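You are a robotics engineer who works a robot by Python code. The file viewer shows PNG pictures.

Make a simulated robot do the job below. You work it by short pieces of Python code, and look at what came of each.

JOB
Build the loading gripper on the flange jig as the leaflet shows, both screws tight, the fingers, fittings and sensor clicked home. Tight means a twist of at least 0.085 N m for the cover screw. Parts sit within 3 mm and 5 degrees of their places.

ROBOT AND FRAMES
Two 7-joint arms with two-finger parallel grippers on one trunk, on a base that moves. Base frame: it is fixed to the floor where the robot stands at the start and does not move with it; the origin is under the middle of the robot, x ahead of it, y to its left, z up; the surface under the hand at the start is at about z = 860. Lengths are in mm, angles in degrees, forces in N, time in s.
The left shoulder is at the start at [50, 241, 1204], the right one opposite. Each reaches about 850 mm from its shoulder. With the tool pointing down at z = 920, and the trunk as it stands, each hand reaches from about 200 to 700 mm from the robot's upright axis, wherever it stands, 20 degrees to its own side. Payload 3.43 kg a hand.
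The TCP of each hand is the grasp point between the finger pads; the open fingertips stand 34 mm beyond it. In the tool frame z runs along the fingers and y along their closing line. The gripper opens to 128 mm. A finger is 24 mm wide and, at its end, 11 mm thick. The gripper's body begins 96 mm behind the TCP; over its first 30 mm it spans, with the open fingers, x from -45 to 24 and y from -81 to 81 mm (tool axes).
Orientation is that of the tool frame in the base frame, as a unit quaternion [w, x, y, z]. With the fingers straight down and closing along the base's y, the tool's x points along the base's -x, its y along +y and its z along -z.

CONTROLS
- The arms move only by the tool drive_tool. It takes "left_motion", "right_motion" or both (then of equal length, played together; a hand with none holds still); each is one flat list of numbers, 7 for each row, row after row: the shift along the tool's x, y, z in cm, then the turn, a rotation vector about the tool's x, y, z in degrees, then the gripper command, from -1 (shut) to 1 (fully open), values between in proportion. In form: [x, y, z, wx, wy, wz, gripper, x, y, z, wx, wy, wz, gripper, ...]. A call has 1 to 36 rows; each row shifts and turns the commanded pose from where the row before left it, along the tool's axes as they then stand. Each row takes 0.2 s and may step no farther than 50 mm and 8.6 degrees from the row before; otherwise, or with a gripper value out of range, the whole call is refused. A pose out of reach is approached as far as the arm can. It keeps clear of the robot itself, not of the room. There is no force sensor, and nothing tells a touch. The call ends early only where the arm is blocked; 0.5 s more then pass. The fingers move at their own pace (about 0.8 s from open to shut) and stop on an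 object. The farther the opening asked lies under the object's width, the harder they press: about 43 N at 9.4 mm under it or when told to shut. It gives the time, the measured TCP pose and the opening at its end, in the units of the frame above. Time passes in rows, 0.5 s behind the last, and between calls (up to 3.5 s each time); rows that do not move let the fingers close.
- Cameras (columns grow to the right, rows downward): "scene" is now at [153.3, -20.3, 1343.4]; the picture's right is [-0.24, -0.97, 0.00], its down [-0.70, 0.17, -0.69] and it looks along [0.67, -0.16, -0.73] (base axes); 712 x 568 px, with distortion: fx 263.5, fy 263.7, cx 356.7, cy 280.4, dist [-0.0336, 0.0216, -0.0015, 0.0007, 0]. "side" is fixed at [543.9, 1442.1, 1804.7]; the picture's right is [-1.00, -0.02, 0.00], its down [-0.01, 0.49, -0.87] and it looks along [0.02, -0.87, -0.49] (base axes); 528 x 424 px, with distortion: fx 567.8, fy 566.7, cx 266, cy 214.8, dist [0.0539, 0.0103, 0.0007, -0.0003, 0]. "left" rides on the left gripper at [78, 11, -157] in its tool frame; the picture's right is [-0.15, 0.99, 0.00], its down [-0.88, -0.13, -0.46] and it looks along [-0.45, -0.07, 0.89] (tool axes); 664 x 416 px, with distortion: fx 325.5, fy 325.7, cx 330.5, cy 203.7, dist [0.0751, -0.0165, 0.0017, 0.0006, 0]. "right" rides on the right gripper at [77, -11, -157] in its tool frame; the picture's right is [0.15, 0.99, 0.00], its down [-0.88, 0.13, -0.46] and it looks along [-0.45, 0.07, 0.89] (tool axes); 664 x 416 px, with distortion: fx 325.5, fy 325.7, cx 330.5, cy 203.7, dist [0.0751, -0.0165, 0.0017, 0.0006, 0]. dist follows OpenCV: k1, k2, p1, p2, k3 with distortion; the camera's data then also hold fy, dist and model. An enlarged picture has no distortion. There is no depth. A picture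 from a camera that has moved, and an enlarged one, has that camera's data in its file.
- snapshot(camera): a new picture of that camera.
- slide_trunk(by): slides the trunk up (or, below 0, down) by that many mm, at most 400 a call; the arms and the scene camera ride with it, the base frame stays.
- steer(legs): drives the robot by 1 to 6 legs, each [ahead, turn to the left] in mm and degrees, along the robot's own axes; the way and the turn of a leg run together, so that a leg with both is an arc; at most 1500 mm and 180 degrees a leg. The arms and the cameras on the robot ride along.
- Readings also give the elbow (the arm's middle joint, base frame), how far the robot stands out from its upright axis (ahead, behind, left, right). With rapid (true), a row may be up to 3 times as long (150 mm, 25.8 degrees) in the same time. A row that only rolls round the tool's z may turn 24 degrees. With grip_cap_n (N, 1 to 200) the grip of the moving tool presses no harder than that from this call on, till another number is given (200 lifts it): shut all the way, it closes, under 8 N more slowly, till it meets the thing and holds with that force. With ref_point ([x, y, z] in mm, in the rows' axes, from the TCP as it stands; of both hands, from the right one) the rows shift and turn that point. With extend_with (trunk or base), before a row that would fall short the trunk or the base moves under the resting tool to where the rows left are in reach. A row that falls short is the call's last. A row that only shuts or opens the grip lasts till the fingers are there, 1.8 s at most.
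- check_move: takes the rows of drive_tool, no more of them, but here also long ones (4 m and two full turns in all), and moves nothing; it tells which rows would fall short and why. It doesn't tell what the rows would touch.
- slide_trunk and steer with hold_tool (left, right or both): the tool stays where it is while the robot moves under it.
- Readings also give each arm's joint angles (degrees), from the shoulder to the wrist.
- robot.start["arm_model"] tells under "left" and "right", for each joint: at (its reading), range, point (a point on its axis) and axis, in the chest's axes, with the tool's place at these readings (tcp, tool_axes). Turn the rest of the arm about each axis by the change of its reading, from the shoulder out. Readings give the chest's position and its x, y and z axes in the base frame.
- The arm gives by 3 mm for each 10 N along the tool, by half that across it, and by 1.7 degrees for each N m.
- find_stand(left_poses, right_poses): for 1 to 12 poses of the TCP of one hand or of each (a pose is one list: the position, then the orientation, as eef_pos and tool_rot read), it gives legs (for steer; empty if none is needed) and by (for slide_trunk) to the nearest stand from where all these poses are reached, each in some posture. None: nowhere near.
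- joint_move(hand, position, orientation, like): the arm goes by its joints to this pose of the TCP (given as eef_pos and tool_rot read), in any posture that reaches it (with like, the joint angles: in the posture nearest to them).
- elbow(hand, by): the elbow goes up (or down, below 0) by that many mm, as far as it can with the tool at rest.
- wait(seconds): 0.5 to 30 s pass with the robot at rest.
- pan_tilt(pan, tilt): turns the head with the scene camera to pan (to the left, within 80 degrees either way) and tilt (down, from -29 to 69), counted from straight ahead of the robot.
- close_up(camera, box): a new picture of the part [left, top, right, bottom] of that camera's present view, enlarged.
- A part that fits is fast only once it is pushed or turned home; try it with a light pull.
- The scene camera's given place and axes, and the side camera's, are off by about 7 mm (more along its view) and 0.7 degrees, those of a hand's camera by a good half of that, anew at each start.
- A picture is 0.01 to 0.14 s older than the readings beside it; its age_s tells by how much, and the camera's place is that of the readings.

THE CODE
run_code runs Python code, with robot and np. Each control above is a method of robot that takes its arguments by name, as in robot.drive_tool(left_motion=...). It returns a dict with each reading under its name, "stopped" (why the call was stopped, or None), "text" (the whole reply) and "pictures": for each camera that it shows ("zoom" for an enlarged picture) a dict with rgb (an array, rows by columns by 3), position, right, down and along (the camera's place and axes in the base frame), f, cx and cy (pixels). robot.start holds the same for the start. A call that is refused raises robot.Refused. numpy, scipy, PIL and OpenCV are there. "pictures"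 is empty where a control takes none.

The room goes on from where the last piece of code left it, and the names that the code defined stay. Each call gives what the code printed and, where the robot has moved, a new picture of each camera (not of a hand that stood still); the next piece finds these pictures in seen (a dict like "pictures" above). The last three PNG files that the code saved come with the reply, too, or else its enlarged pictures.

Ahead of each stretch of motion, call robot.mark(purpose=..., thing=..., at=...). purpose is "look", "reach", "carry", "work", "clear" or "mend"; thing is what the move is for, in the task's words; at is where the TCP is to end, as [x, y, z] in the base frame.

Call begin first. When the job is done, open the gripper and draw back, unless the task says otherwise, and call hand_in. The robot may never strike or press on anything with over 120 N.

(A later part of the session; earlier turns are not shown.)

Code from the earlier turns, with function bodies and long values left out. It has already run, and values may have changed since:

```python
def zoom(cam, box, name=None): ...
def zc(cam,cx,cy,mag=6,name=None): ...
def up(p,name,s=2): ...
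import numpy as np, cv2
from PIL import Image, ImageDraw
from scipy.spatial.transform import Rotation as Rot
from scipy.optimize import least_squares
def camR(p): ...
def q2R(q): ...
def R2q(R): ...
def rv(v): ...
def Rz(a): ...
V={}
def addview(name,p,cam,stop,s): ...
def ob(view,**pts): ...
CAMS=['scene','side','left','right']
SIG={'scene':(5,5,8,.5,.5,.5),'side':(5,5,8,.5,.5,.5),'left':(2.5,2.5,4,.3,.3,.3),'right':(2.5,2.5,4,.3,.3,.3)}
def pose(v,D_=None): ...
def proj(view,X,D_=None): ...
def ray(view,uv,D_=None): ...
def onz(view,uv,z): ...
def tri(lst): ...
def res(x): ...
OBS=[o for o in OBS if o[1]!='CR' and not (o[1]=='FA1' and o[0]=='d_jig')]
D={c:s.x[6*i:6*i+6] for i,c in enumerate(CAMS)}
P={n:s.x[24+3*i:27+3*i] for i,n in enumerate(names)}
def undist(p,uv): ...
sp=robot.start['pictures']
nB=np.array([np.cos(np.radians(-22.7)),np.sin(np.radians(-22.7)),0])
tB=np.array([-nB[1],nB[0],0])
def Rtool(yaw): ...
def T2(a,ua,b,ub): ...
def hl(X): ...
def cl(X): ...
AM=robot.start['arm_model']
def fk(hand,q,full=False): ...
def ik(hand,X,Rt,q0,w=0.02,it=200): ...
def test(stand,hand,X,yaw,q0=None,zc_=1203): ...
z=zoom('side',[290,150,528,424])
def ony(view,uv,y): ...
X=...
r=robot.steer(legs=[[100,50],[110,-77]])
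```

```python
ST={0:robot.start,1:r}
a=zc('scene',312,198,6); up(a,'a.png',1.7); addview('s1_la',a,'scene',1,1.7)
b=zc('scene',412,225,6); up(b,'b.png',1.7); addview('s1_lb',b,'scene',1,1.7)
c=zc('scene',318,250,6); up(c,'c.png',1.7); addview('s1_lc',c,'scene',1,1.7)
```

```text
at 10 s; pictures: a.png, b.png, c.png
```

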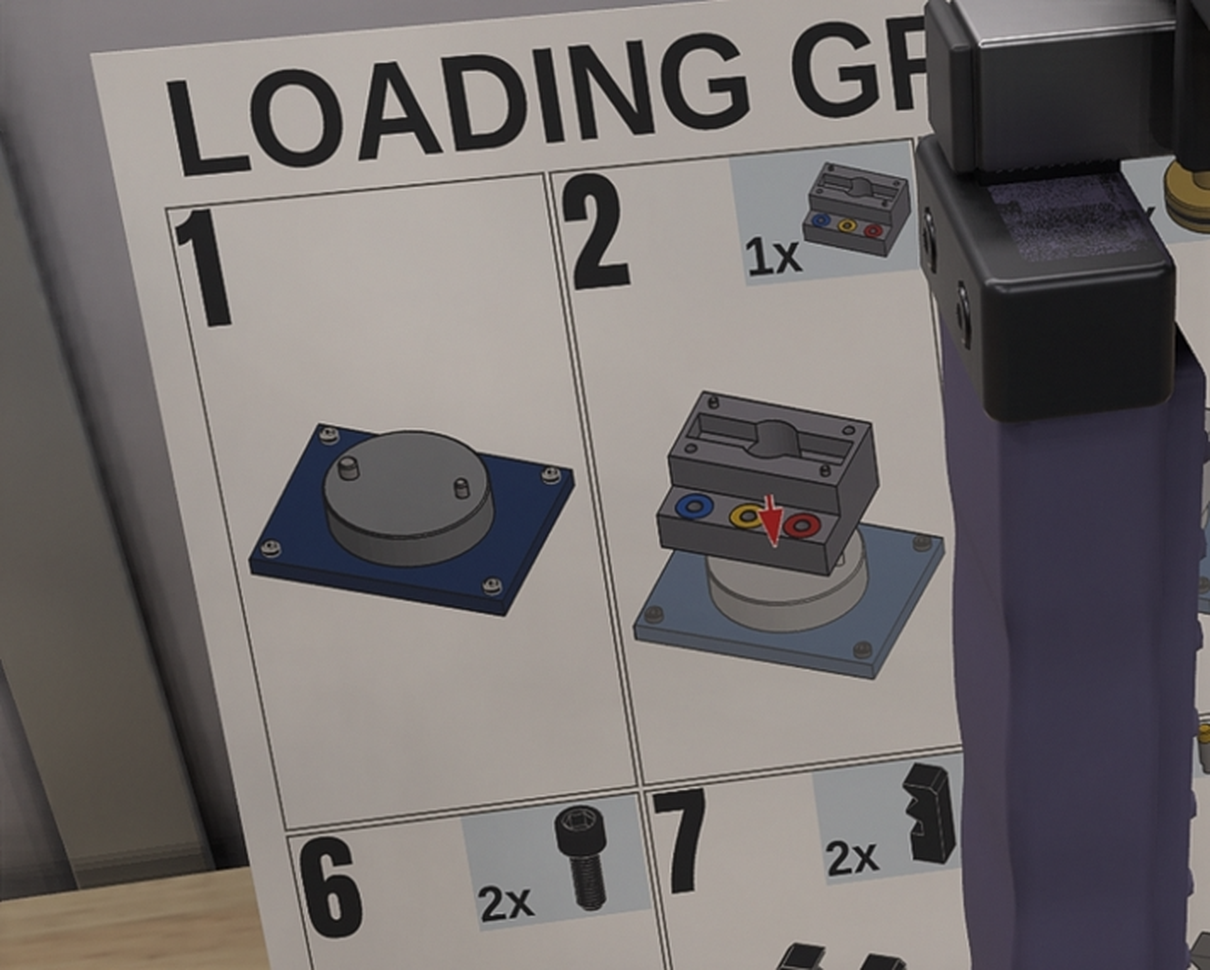

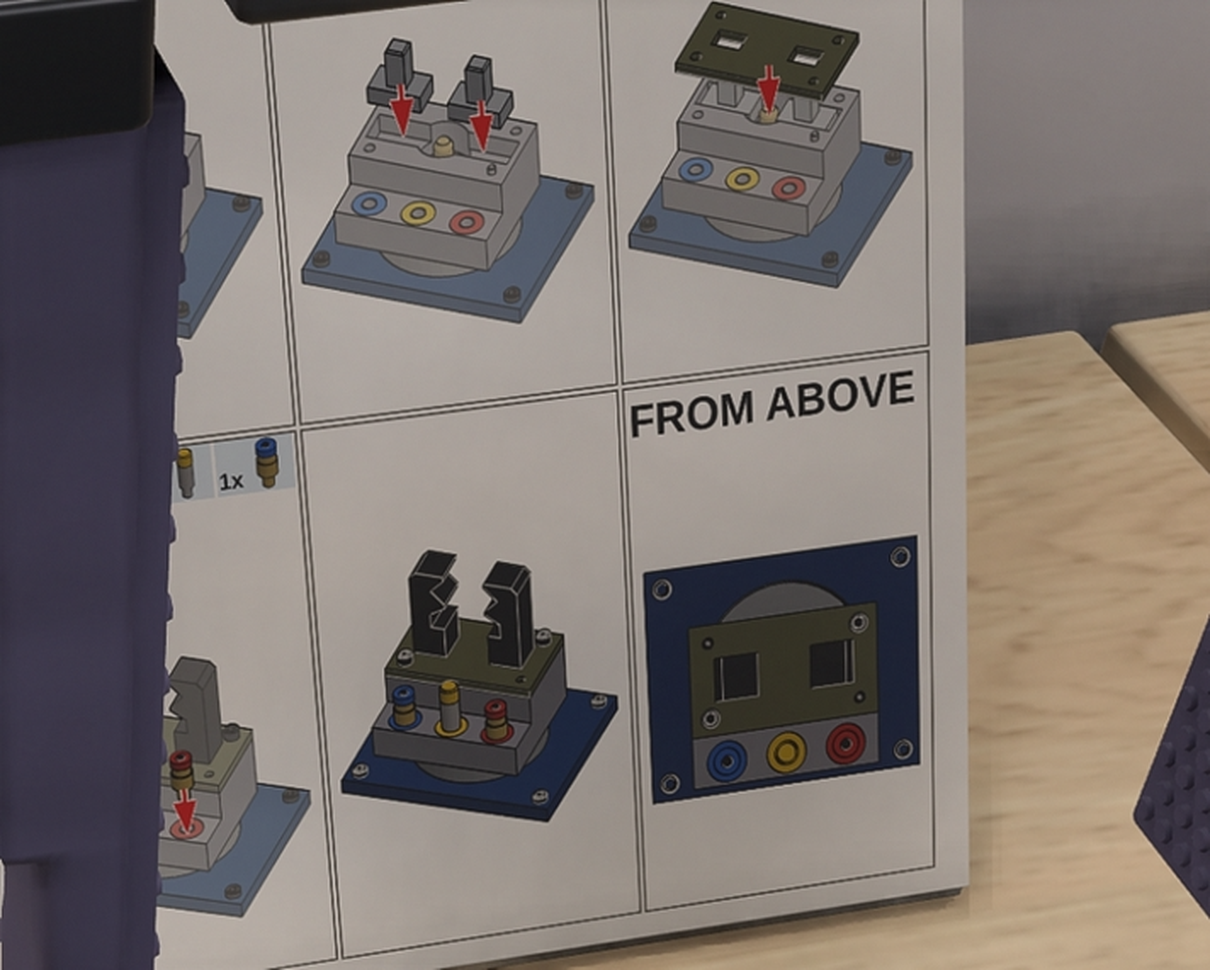

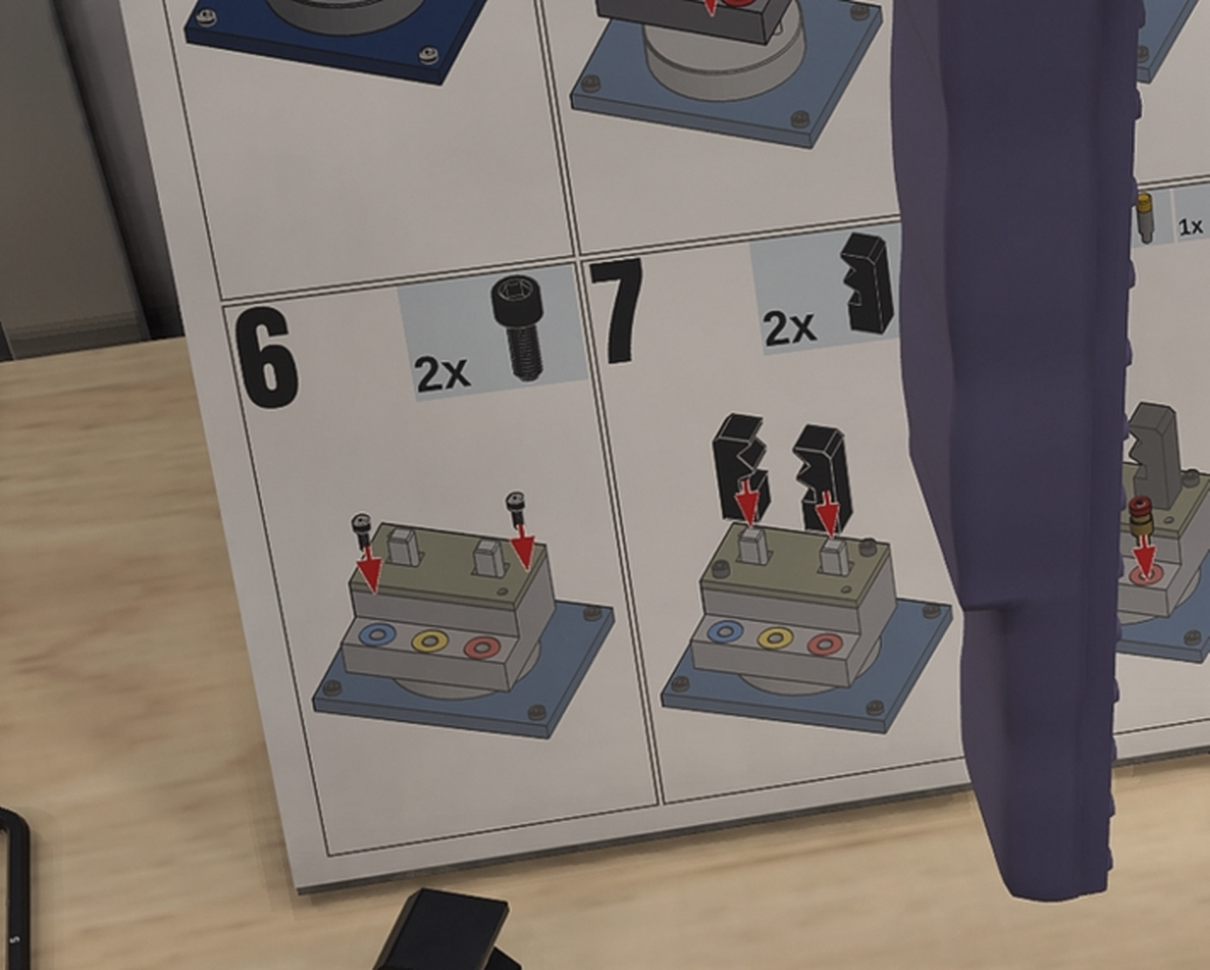

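```python
p=V['s1_lb']['p']; s_=1.7
src=(np.array([(661,590),(900,557),(670,783),(903,749)],float)+.5)/s_-.5
jw=np.linalg.norm(P['J1']-P['J2'])/2; jd=np.linalg.norm(P['J1']-P['J3'])/2; print(jw,jd)
k=7
dst=np.array([(-jw,-jd),(jw,-jd),(-jw,jd),(jw,jd)])*k+[550,460]
H=cv2.getPerspectiveTransform(src.astype('f4'),dst.astype('f4'))
im=cv2.warpPerspective(p['rgb'],H,(1100,920),flags=cv2.INTER_CUBIC)
im=np.clip((im/255.)**0.6*255,0,255).astype('u1')
for x in range(-70,71,10):
    cv2.line(im,(550+k*x,452),(550+k*x,468),(255,0,0),1)
for y in range(-60,61,10):
    cv2.line(im,(542,460+k*y),(558,460+k*y),(255,0,0),1)
Image.fromarray(im).save('a.png')
def Zv(name,cam,cx,cy,mag=6,stop=None,s=1.7,fn=None,gamma=1):
    z=zc(cam,cx,cy,mag); addview(name,z,cam,CUR if stop is None else stop,s)
    im=Image.fromarray(z['rgb']); im=im.resize((int(round(im.width*s)),int(round(im.height*s))),Image.LANCZOS)
    if gamma!=1: im=Image.fromarray(((np.array(im)/255.)**gamma*255).astype('u1'))
    V[name]['im']=im
    if fn: im.save(fn)
    return z
CUR=1
Zv('l1_jig','left',218,140,4,fn='b.png')
Zv('l1_cov','left',410,235,3.2,fn='c.png')
```

```text
63.14412346101678 49.19390236726103
at 10 s; pictures: a.png, b.png, c.png
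```

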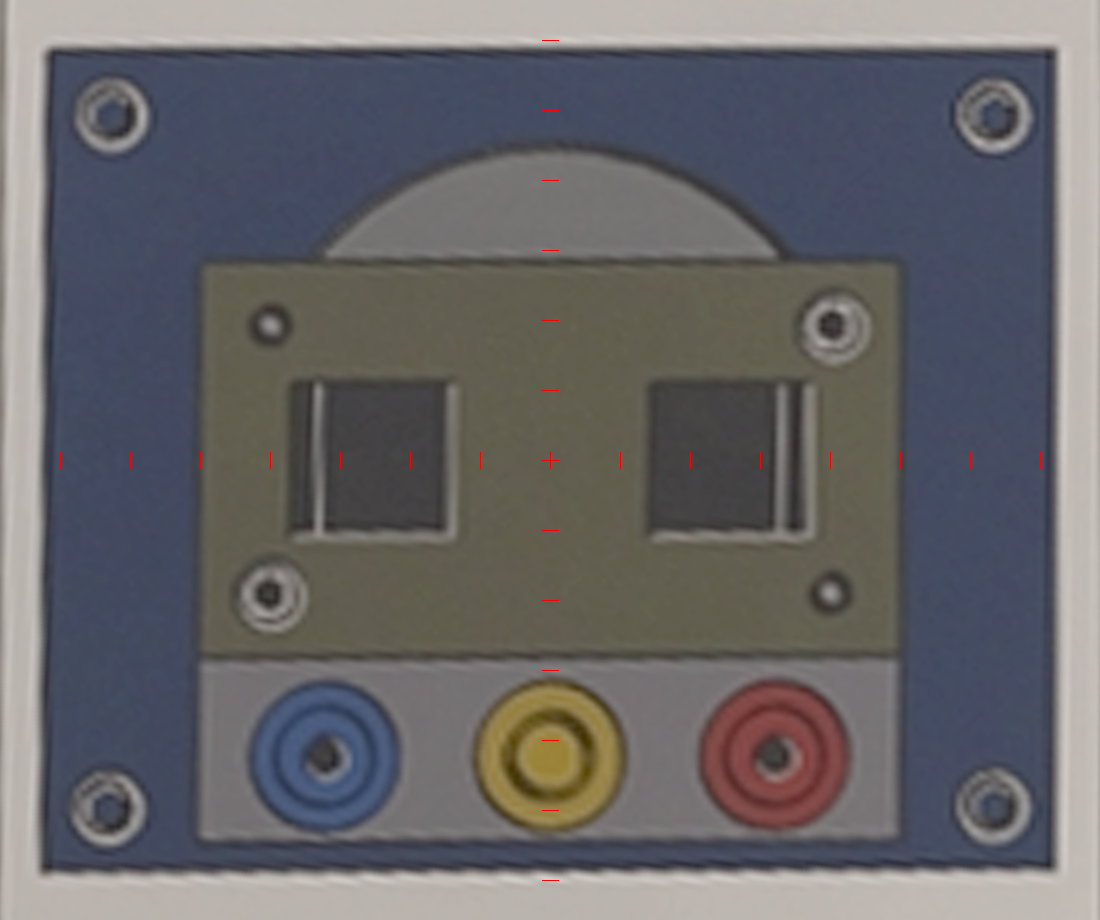

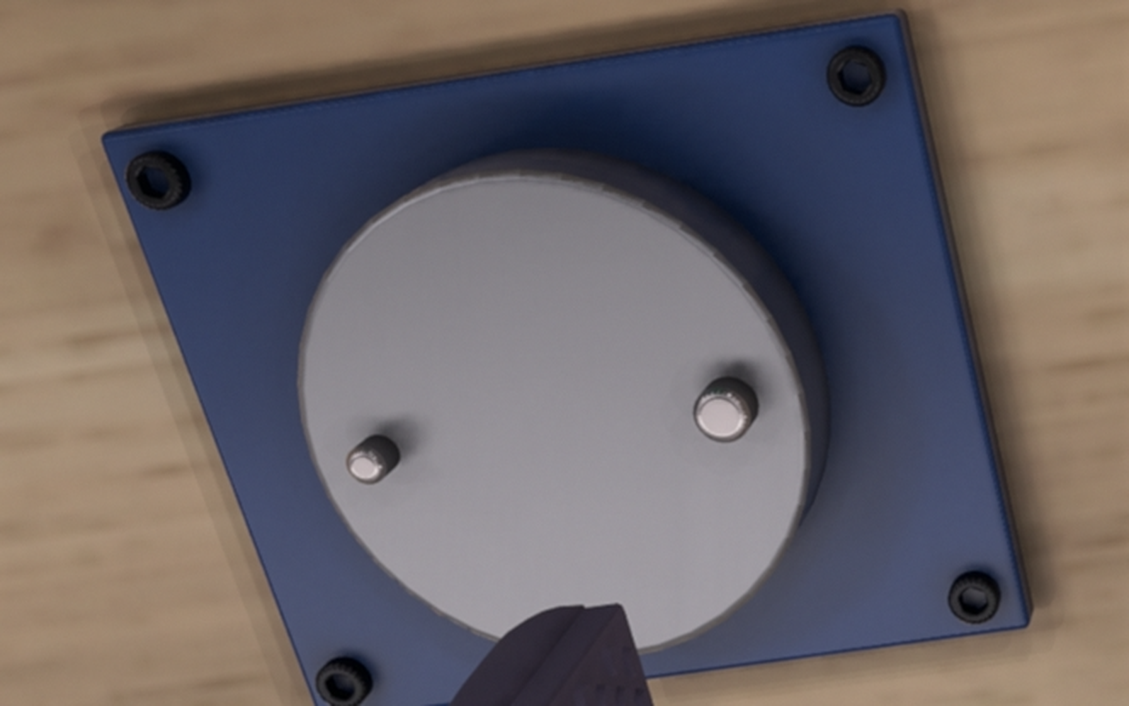

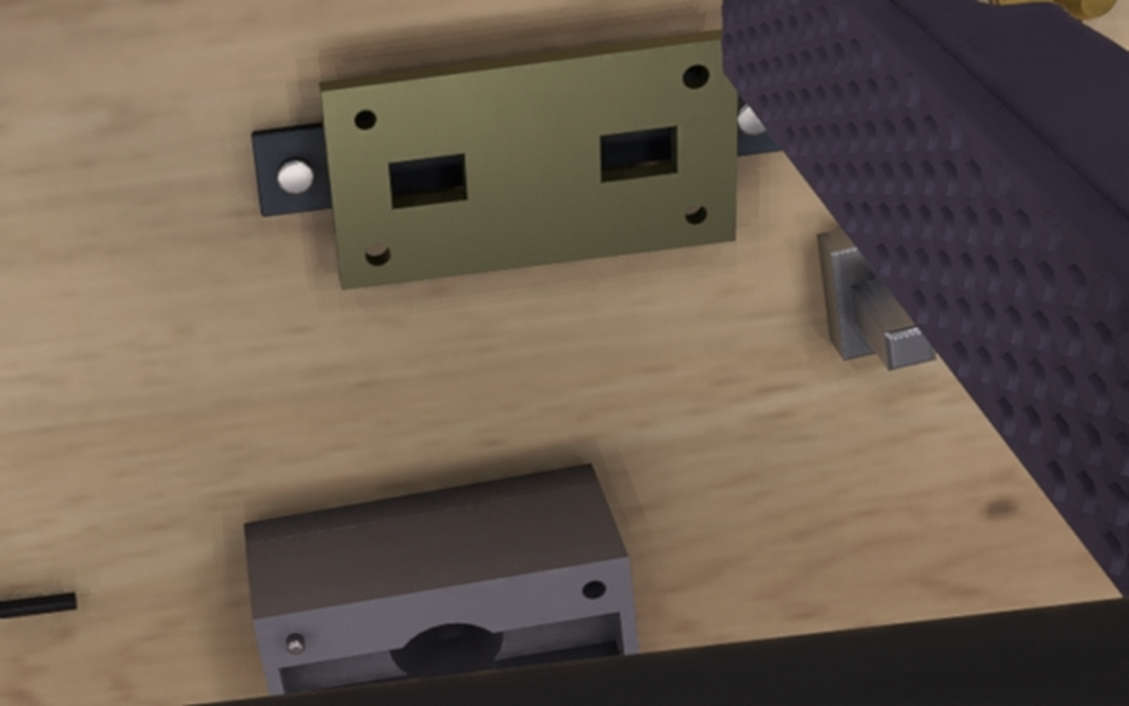

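```python
Zv('s1_jig','scene',285,365,6,fn='a.png')
Zv('r1_jig','right',500,140,3.2,fn='b.png')
Zv('r1_rack','right',318,205,3.2,fn='c.png')
```

```text
at 10 s; pictures: a.png, b.png, c.png
```

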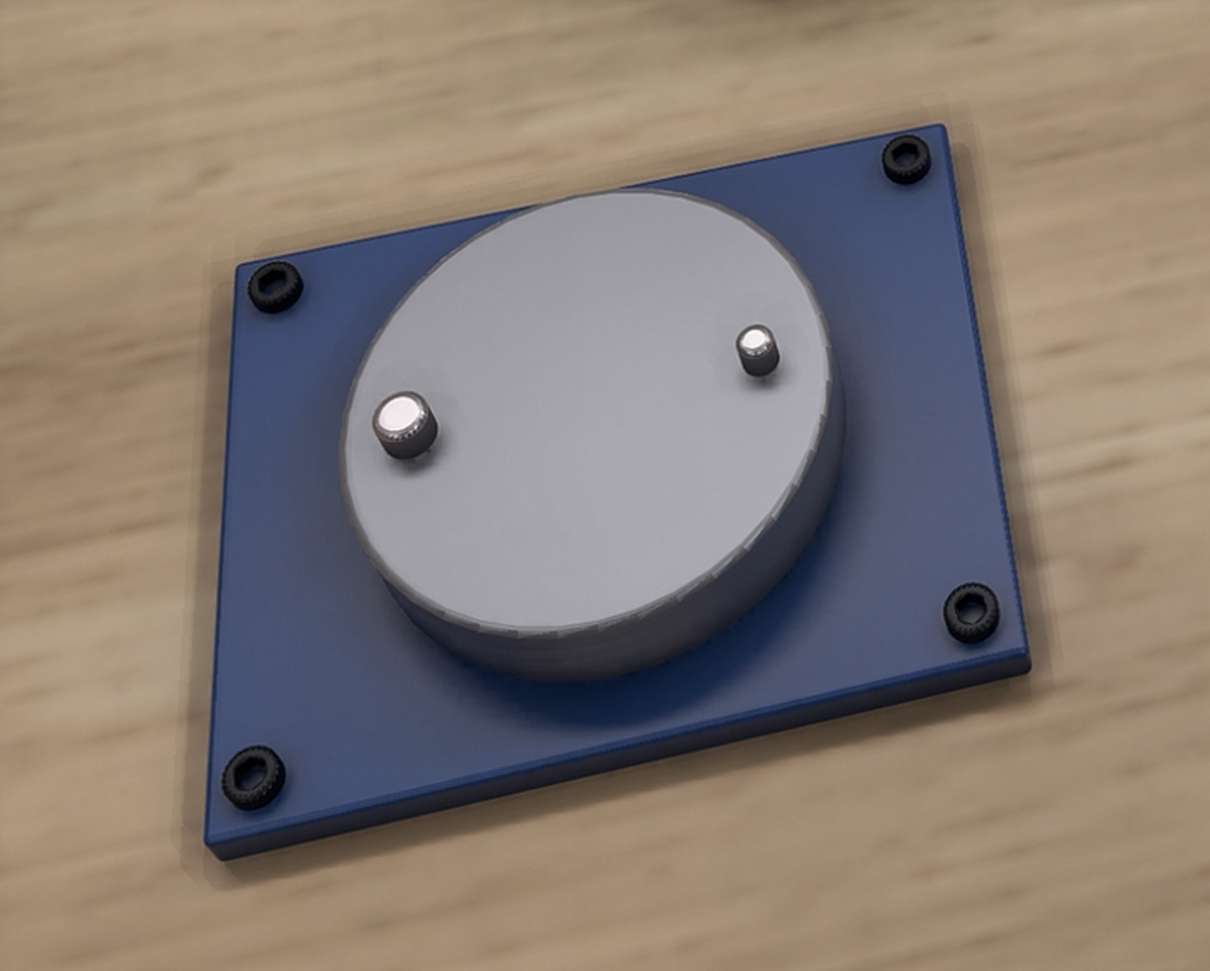

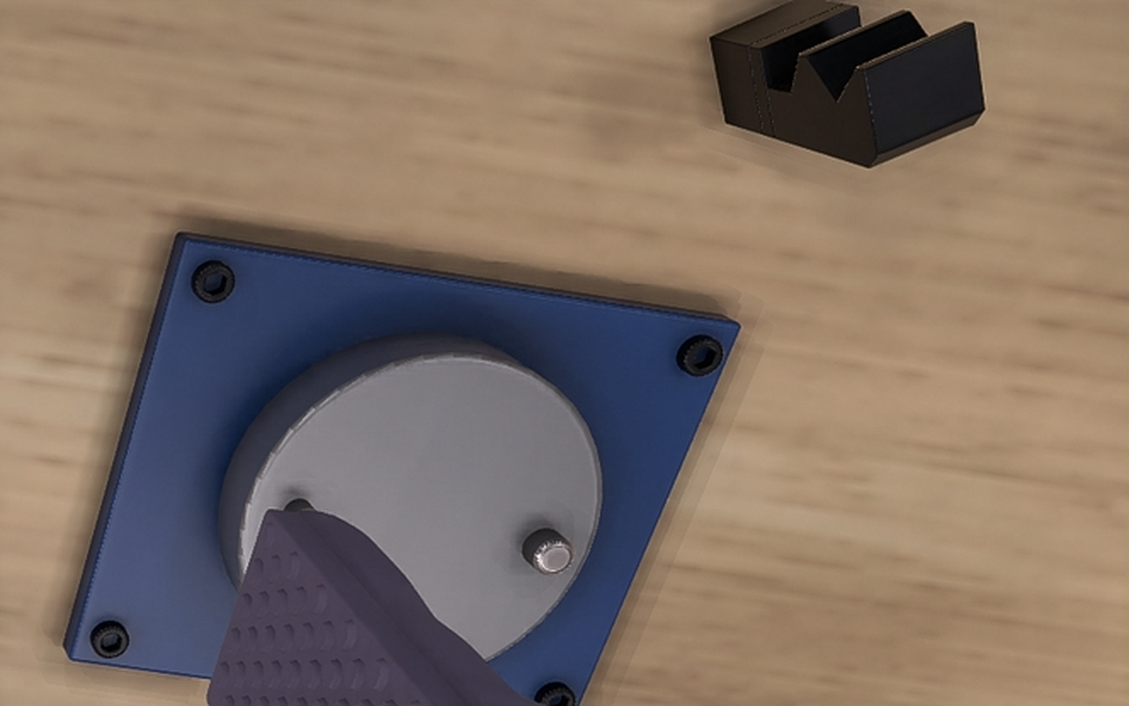

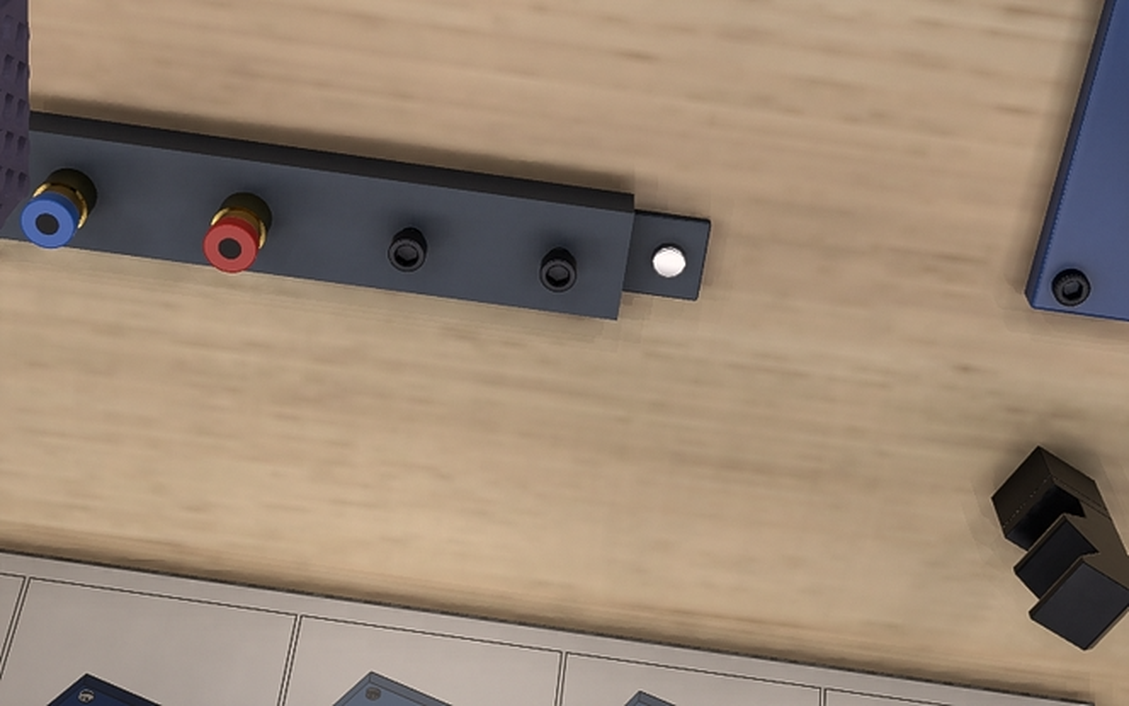

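```python
Zv('s1_cov','scene',160,325,4.5,fn='a.png')
Zv('s1_rack','scene',413,335,5,fn='b.png')
Zv('r1_cov','right',570,265,3.6,fn='c.png')
```

```text
at 10 s; pictures: a.png, b.png, c.png
```

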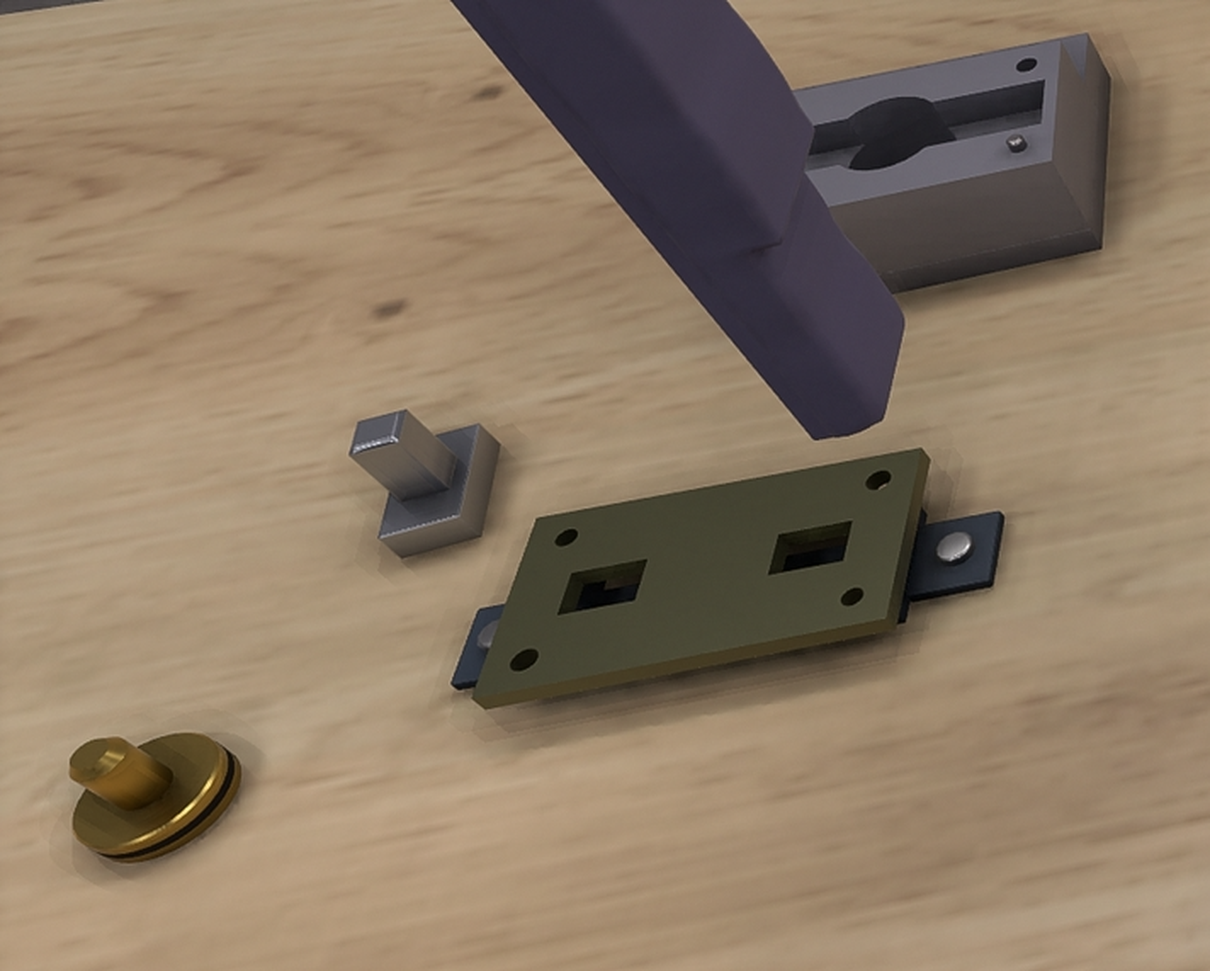

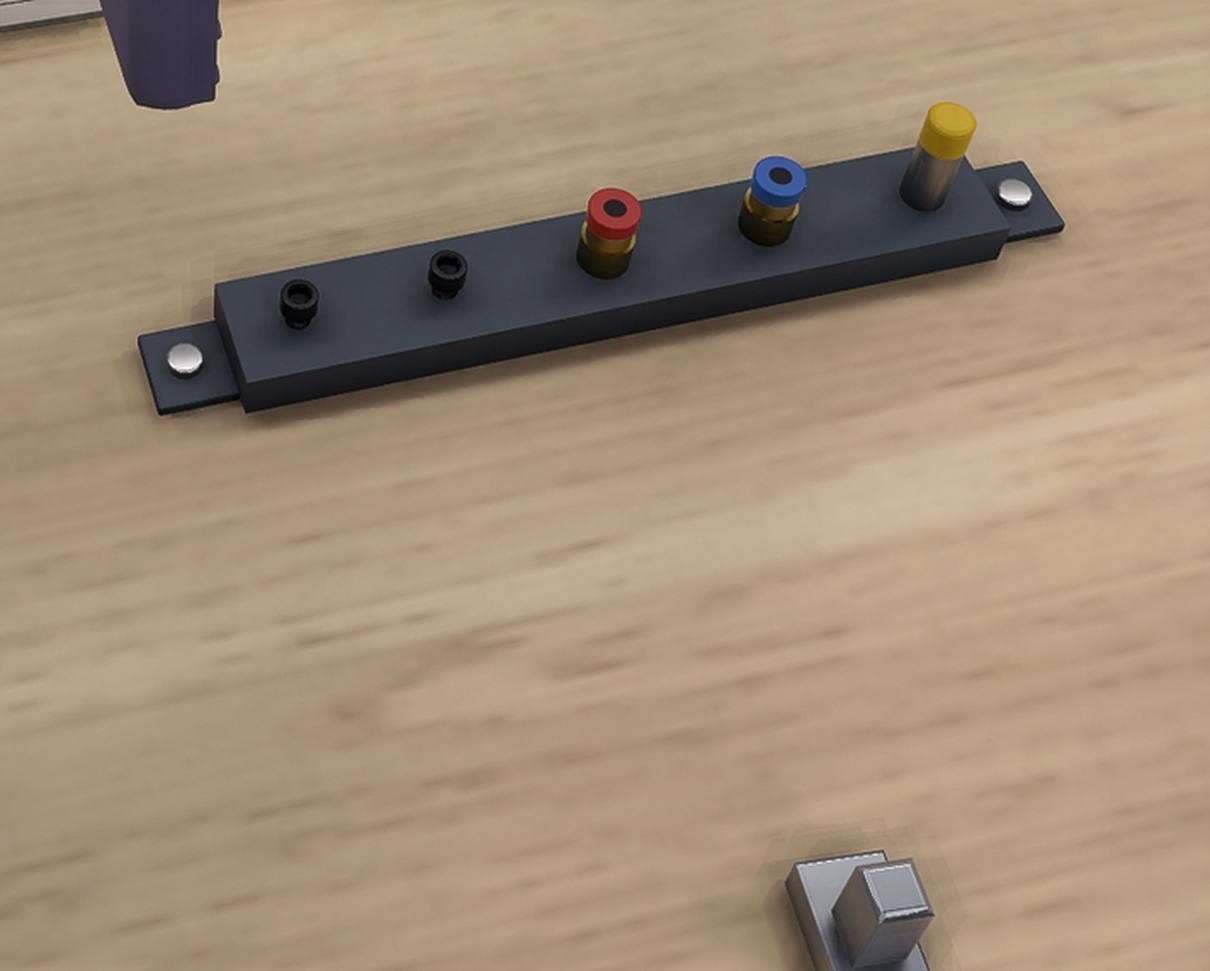

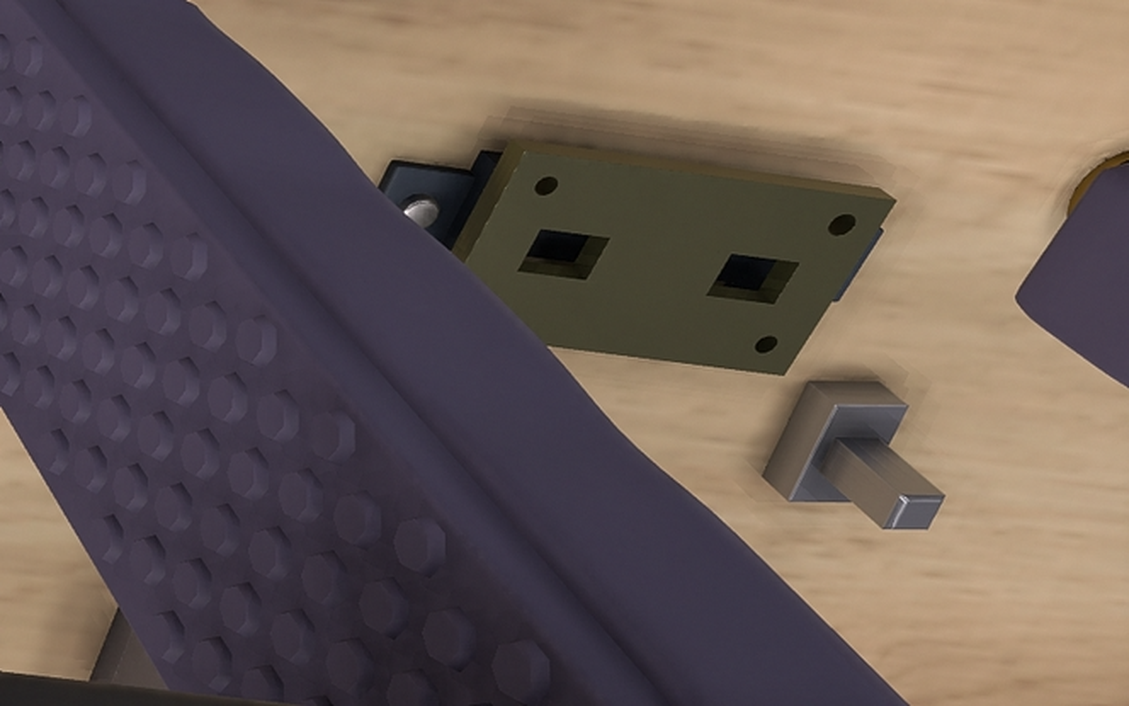

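```python
ob('l1_jig',J4=(154,181),J3=(855,76),J2=(341,684),J1=(973,598),PB=(722,415),PS=(367,466))
ob('l1_cov',CVn1=(365,119),CVn3=(695,76),CVn2=(377,254),CVn4=(695,213),CV2=(343,289),CV1=(735,240),CV4=(322,91),H3=(628,556),H4=(254,618),H4b=(245,523),H3b=(591,464),HS3=(594,589),HP4=(295,646),KS=(75,601))
ob('s1_jig',J1=(272,283),J2=(906,154),J3=(250,774),J4=(972,608),PB=(401,413),PS=(756,339))
ob('r1_jig',J4=(213,284),J3=(703,358),J2=(110,641),PB=(554,556))
ob('r1_rack',FBl=(47,223),FR=(230,248),S2=(406,254),S1=(558,273),RL=(669,262),J2=(1072,289),FB2=(1038,447))
ob('s1_cov',CV1=(537,518),CV2=(922,448),CV3=(473,698),CV4=(887,618),CVn4=(566,538),CVn2=(878,480),CVn3=(524,660),CVn1=(852,597),HS2=(1026,65),HP4=(1016,140),H4=(1052,161),H4b=(1101,248),JAt=(378,427),PT=(90,758))
ob('s1_rack',S1=(298,294),S2=(448,264),FR=(615,208),FBl=(780,176),FY=(953,119),RL=(184,357),JBt=(895,887))
ob('r1_cov',CVn1=(546,185),CVn3=(842,225),CVn4=(766,344),CV3=(896,200),CV1=(784,375),JAt=(918,514))
ob('s_pis',PT=(477,427)); ob('d_pis',PT=(521,409))
OBS=[o for o in OBS if o[1]!='FA1']
N={}   # per (cam,stop) noise
NS=np.array([.3,.3,.3,.05,.05,.05])
def pose(v,D_=None,N_=None):
    d=(D_ or D)[v['cam']]+ (N if N_ is None else N_).get((v['cam'],v['stop']),0)
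    return v['C']+v['R']@d[:3], v['R']@rv(d[3:])
GROUPS=[['J1','J2','J3','J4'],['H1','H2','H3','H4','HS2','HS3'],['C1','C3','C4'],['FB1','FB2','H3b','H4b'],['CV1','CV2','CV3','CV4','CVn1','CVn2','CVn3','CVn4'],['PB','PS']]
EXTRA=[]
def BA(verbose=True,show=None):
    global D,P,N
    from scipy.sparse import lil_matrix
    nm=sorted({o[1] for o in OBS})
    nm=[n for n in nm if len({(V[o[0]]['cam'],V[o[0]]['stop']) for o in OBS if o[1]==n})>1]
    O=[o for o in OBS if o[1] in nm]
    for n in nm:
        if n not in P: P[n]=tri([(o[0],o[2]) for o in O if o[1]==n])
    keys=sorted({(V[o[0]]['cam'],V[o[0]]['stop']) for o in O if V[o[0]]['cam']!='side'})
    ci=np.array([CAMS.index(V[o[0]]['cam']) for o in O]); ki=np.array([keys.index((V[o[0]]['cam'],V[o[0]]['stop'])) if V[o[0]]['cam']!='side' else len(keys) for o in O]); pi=np.array([nm.index(o[1]) for o in O])
    C0=np.array([V[o[0]]['C'] for o in O]); R0=np.array([V[o[0]]['R'] for o in O]); f=np.array([V[o[0]]['p']['f'] for o in O]); c=np.array([[V[o[0]]['p']['cx'],V[o[0]]['p']['cy']] for o in O]); ss=np.array([V[o[0]]['s'] for o in O]); UV=np.array([o[2] for o in O])
    nk=len(keys); sg=np.array([SIG[c_] for c_ in CAMS])
    def un(x): return x[:24].reshape(4,6),x[24:24+6*nk].reshape(nk,6),x[24+6*nk:].reshape(-1,3)
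    def pr(x):
        d,n,p=un(x); dd=d[ci]+np.vstack([n,np.zeros(6)])[ki]
        Y=np.einsum('nij,ni->nj',R0,p[pi]-C0)-dd[:,:3]
        Y=Rot.from_rotvec(np.radians(dd[:,3:])).apply(Y,inverse=True)
        return (Y[:,:2]/Y[:,2:]*f[:,None]+c+.5)*ss[:,None]-.5-UV
    def res(x):
        d,n,p=un(x); r=[pr(x).ravel()/1.5,(d/sg).ravel(),(n/NS).ravel()]
        for g in GROUPS:
            g=[a for a in g if a in nm]
            if len(g)>1:
                z=p[[nm.index(a) for a in g],2]; r.append((z-z.mean())/.2)
        if EXTRA:
            Pd=dict(zip(nm,p)); Dd=dict(zip(CAMS,d))
            for e in EXTRA: r.append(np.atleast_1d(e(Pd,Dd)).ravel())
        return np.concatenate(r)
    x0=np.concatenate([D[c_] for c_ in CAMS]+[N.get(k,np.zeros(6)) for k in keys]+[P[n] for n in nm])
    s=least_squares(res,x0,x_scale='jac',max_nfev=15)
    s=least_squares(res,s.x,loss='soft_l1',f_scale=1.5,x_scale='jac',max_nfev=25)
    d,n,p=un(s.x); D=dict(zip(CAMS,d)); N.update(dict(zip(keys,n))); P.update(dict(zip(nm,p)))
    cov=np.linalg.pinv(s.jac.T@s.jac); sd=np.sqrt(np.diag(cov)); sdd,_,sdp=un(sd)
    e=pr(s.x)
    if verbose:
        for c_,q in zip(CAMS,sdd): print(c_,D[c_],'sd',q)
        print('rms',np.sqrt((e**2).mean()))
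        for k in keys[-8:]: print(k,N[k])
        for o,q in zip(O,e):
            if abs(q).max()>3.5: print('  big',o[0],o[1],q)
        for a in (show or []): print(a,P[a],sdp[nm.index(a)])
BA(show=['J1','J2','J3','J4','PB','PS','H1','H2','H3','H4','H3b','H4b','PT','JAt','JBt','S1','FY'])
```

```text
scene [-3.25  1.16 -3.77  0.   -0.37 -0.01] sd [1.6  2.1  2.47 0.1  0.13 0.1 ]
side [ 0.51  3.02  3.69 -0.22  0.13  0.39] sd [3.77 3.58 6.38 0.1  0.11 0.11]
left [-1.5   0.4  -2.65  0.5   0.45  0.04] sd [2.01 1.7  2.74 0.17 0.15 0.12]
right [ 3.47  4.12  7.14  0.12 -0.14 -0.09] sd [1.27 1.94 2.72 0.13 0.12 0.12]
rms 0.7164664561991557
('left', 0) [ 0.11 -0.03  0.04  0.01  0.03 -0.02]
('left', 1) [-0.13  0.04 -0.06 -0.   -0.02  0.02]
('right', 0) [-0.03 -0.    0.08  0.   -0.   -0.01]
('right', 1) [ 0.07  0.04 -0.05  0.   -0.    0.01]
('scene', 0) [ 0.01  0.05 -0.12 -0.01 -0.01  0.01]
('scene', 1) [-0.02 -0.04  0.12  0.01  0.01 -0.01]
  big s1_cov PT [ 0.67 -3.7 ]
J1 [659.14   8.55 874.96] [1.73 1.71 3.15]
J2 [ 610.97 -107.87  875.04] [1.57 1.44 3.16]
J3 [568.81  46.2  874.99] [1.59 1.69 3.14]
J4 [520.35 -70.24 874.99] [1.43 1.41 3.15]
PB [602.26  -1.34 899.08] [1.59 1.61 3.11]
PS [577.74 -60.37 898.97] [1.51 1.48 3.11]
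H1 [926.48  88.45 903.15] [2.49 2.28 3.18]
H2 [894.57  -6.06 903.2 ] [2.36 2.07 3.18]
H3 [873.69 106.05 903.17] [2.34 2.21 3.17]
H4 [841.89  11.85 903.17] [2.19 1.98 3.17]
H3b [874.   106.22 861.94] [2.37 2.24 3.22]
H4b [842.07  11.98 861.92] [2.22 2.   3.23]
PT [792.82 262.41 889.82] [2.24 2.5  3.11]
JAt [855.36 192.06 897.42] [2.33 2.39 3.13]
JBt [ 374.78 -238.94  897.46] [1.19 1.09 3.19]
S1 [ 567.94 -240.28  885.93] [1.48 1.28 3.23]
FY [ 500.28 -403.71  906.49] [1.44 1.5  3.33]
at 10 s; pictures: none, as the robot has not moved
```

```python
def sheet(names_,fn,cols=2,crop=None):
    ims=[V[n]['im'] for n in names_]
    if crop: ims=[im.crop(crop) for im in ims]
    w=max(i.width for i in ims);h=max(i.height for i in ims)
    S=Image.new('RGB',(w*cols,h*((len(ims)+cols-1)//cols)))
    for k,i in enumerate(ims): S.paste(i,((k%cols)*w,(k//cols)*h))
    S.save(fn)
Zv('l1_f1','left',225,203,6,s=1,gamma=.6);Zv('l1_f2','left',445,170,6,s=1,gamma=.6)
Zv('r1_f1','right',215,160,6,s=1,gamma=.6);Zv('r1_f2','right',440,192,6,s=1,gamma=.6)
sheet(['l1_f1','l1_f2','r1_f1','r1_f2'],'a.png')
def tool(r,hand): return np.array(r[hand+'_eef_pos'],float),q2R(r[hand+'_tool_rot'])
for hand,vs in (('left',['l1_f1','l1_f2']),('right',['r1_f1','r1_f2'])):
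    X,R=tool(ST[1],hand); w=ST[1][hand+'_grip_width']/2
    for v,sy in zip(vs,(-1,1)):
        print(v,[proj(v,X+R@np.array([sx*12,sy*w,34])) for sx in (1,-1)], R.T@(V[v]['C']-X))
print(ST[1]['left_tool_rot'],type(ST[1]['left_tool_rot']))
```

```text
l1_f1 [array([337.43,  43.67]), array([399.37, 243.28])] [  77.18   12.49 -155.5 ]
l1_f2 [array([257.12,  67.47]), array([259.01, 284.13])] [  77.18   12.49 -155.5 ]
r1_f1 [array([339.  ,  68.74]), array([340.87, 298.25])] [  78.84  -11.48 -155.6 ]
r1_f2 [array([293.72,  63.44]), array([228.74, 273.19])] [  78.84  -11.48 -155.6 ]
[0.0, 0.193, 0.981, 0.0] <class 'list'>
at 10 s; pictures: a.png
```

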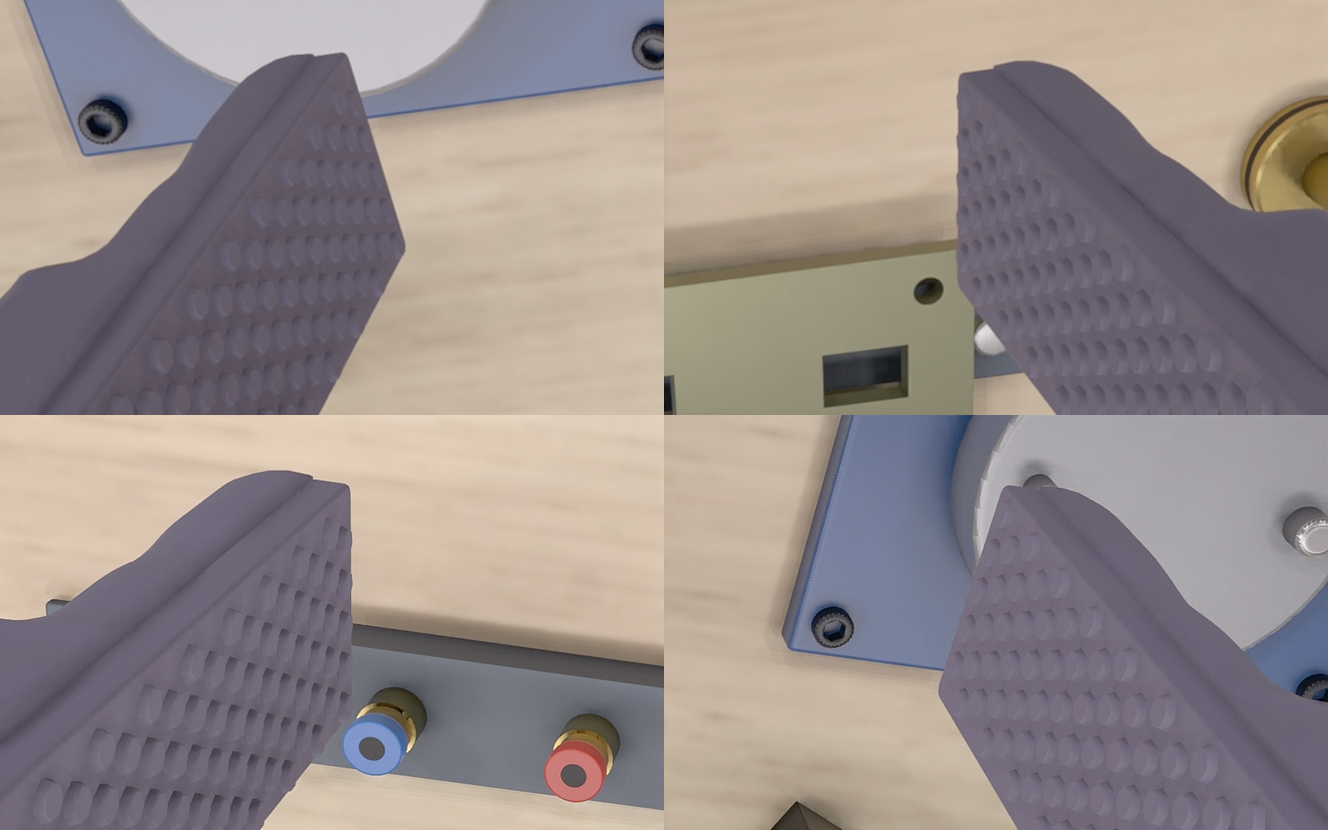

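```python
for h in ('left','right'):
    print(ST[1]['pictures'][h]['position'] if h in ST[1]['pictures'] else None, seen[h]['position'], V[h[0]+'1_f1']['C'], V[h[0]+'1_jig']['C'])
r=robot.snapshot(camera='left'); print(r.keys()); print(r['text']); print(r['pictures']['left']['position'])
r=robot.check_move(left_motion=[0,0,0,0,0,0,1]); print(r.keys()); print(r['text'])
```

```text
None [ 555.9  146.7 1271.6] [ 555.9  146.7 1271.6] [ 555.9  146.7 1271.6]
None [ 375.  -175.1 1316. ] [ 375.  -175.1 1316. ] [ 375.  -175.1 1316. ]
dict_keys(['stopped', 'text', 'taken', 'pictures'])
taken
[ 555.9  146.7 1271.6]
dict_keys(['stopped', 'text', 'every row is in reach', 'pictures'])
every row is in reach
at 10 s; pictures: scene, side
```

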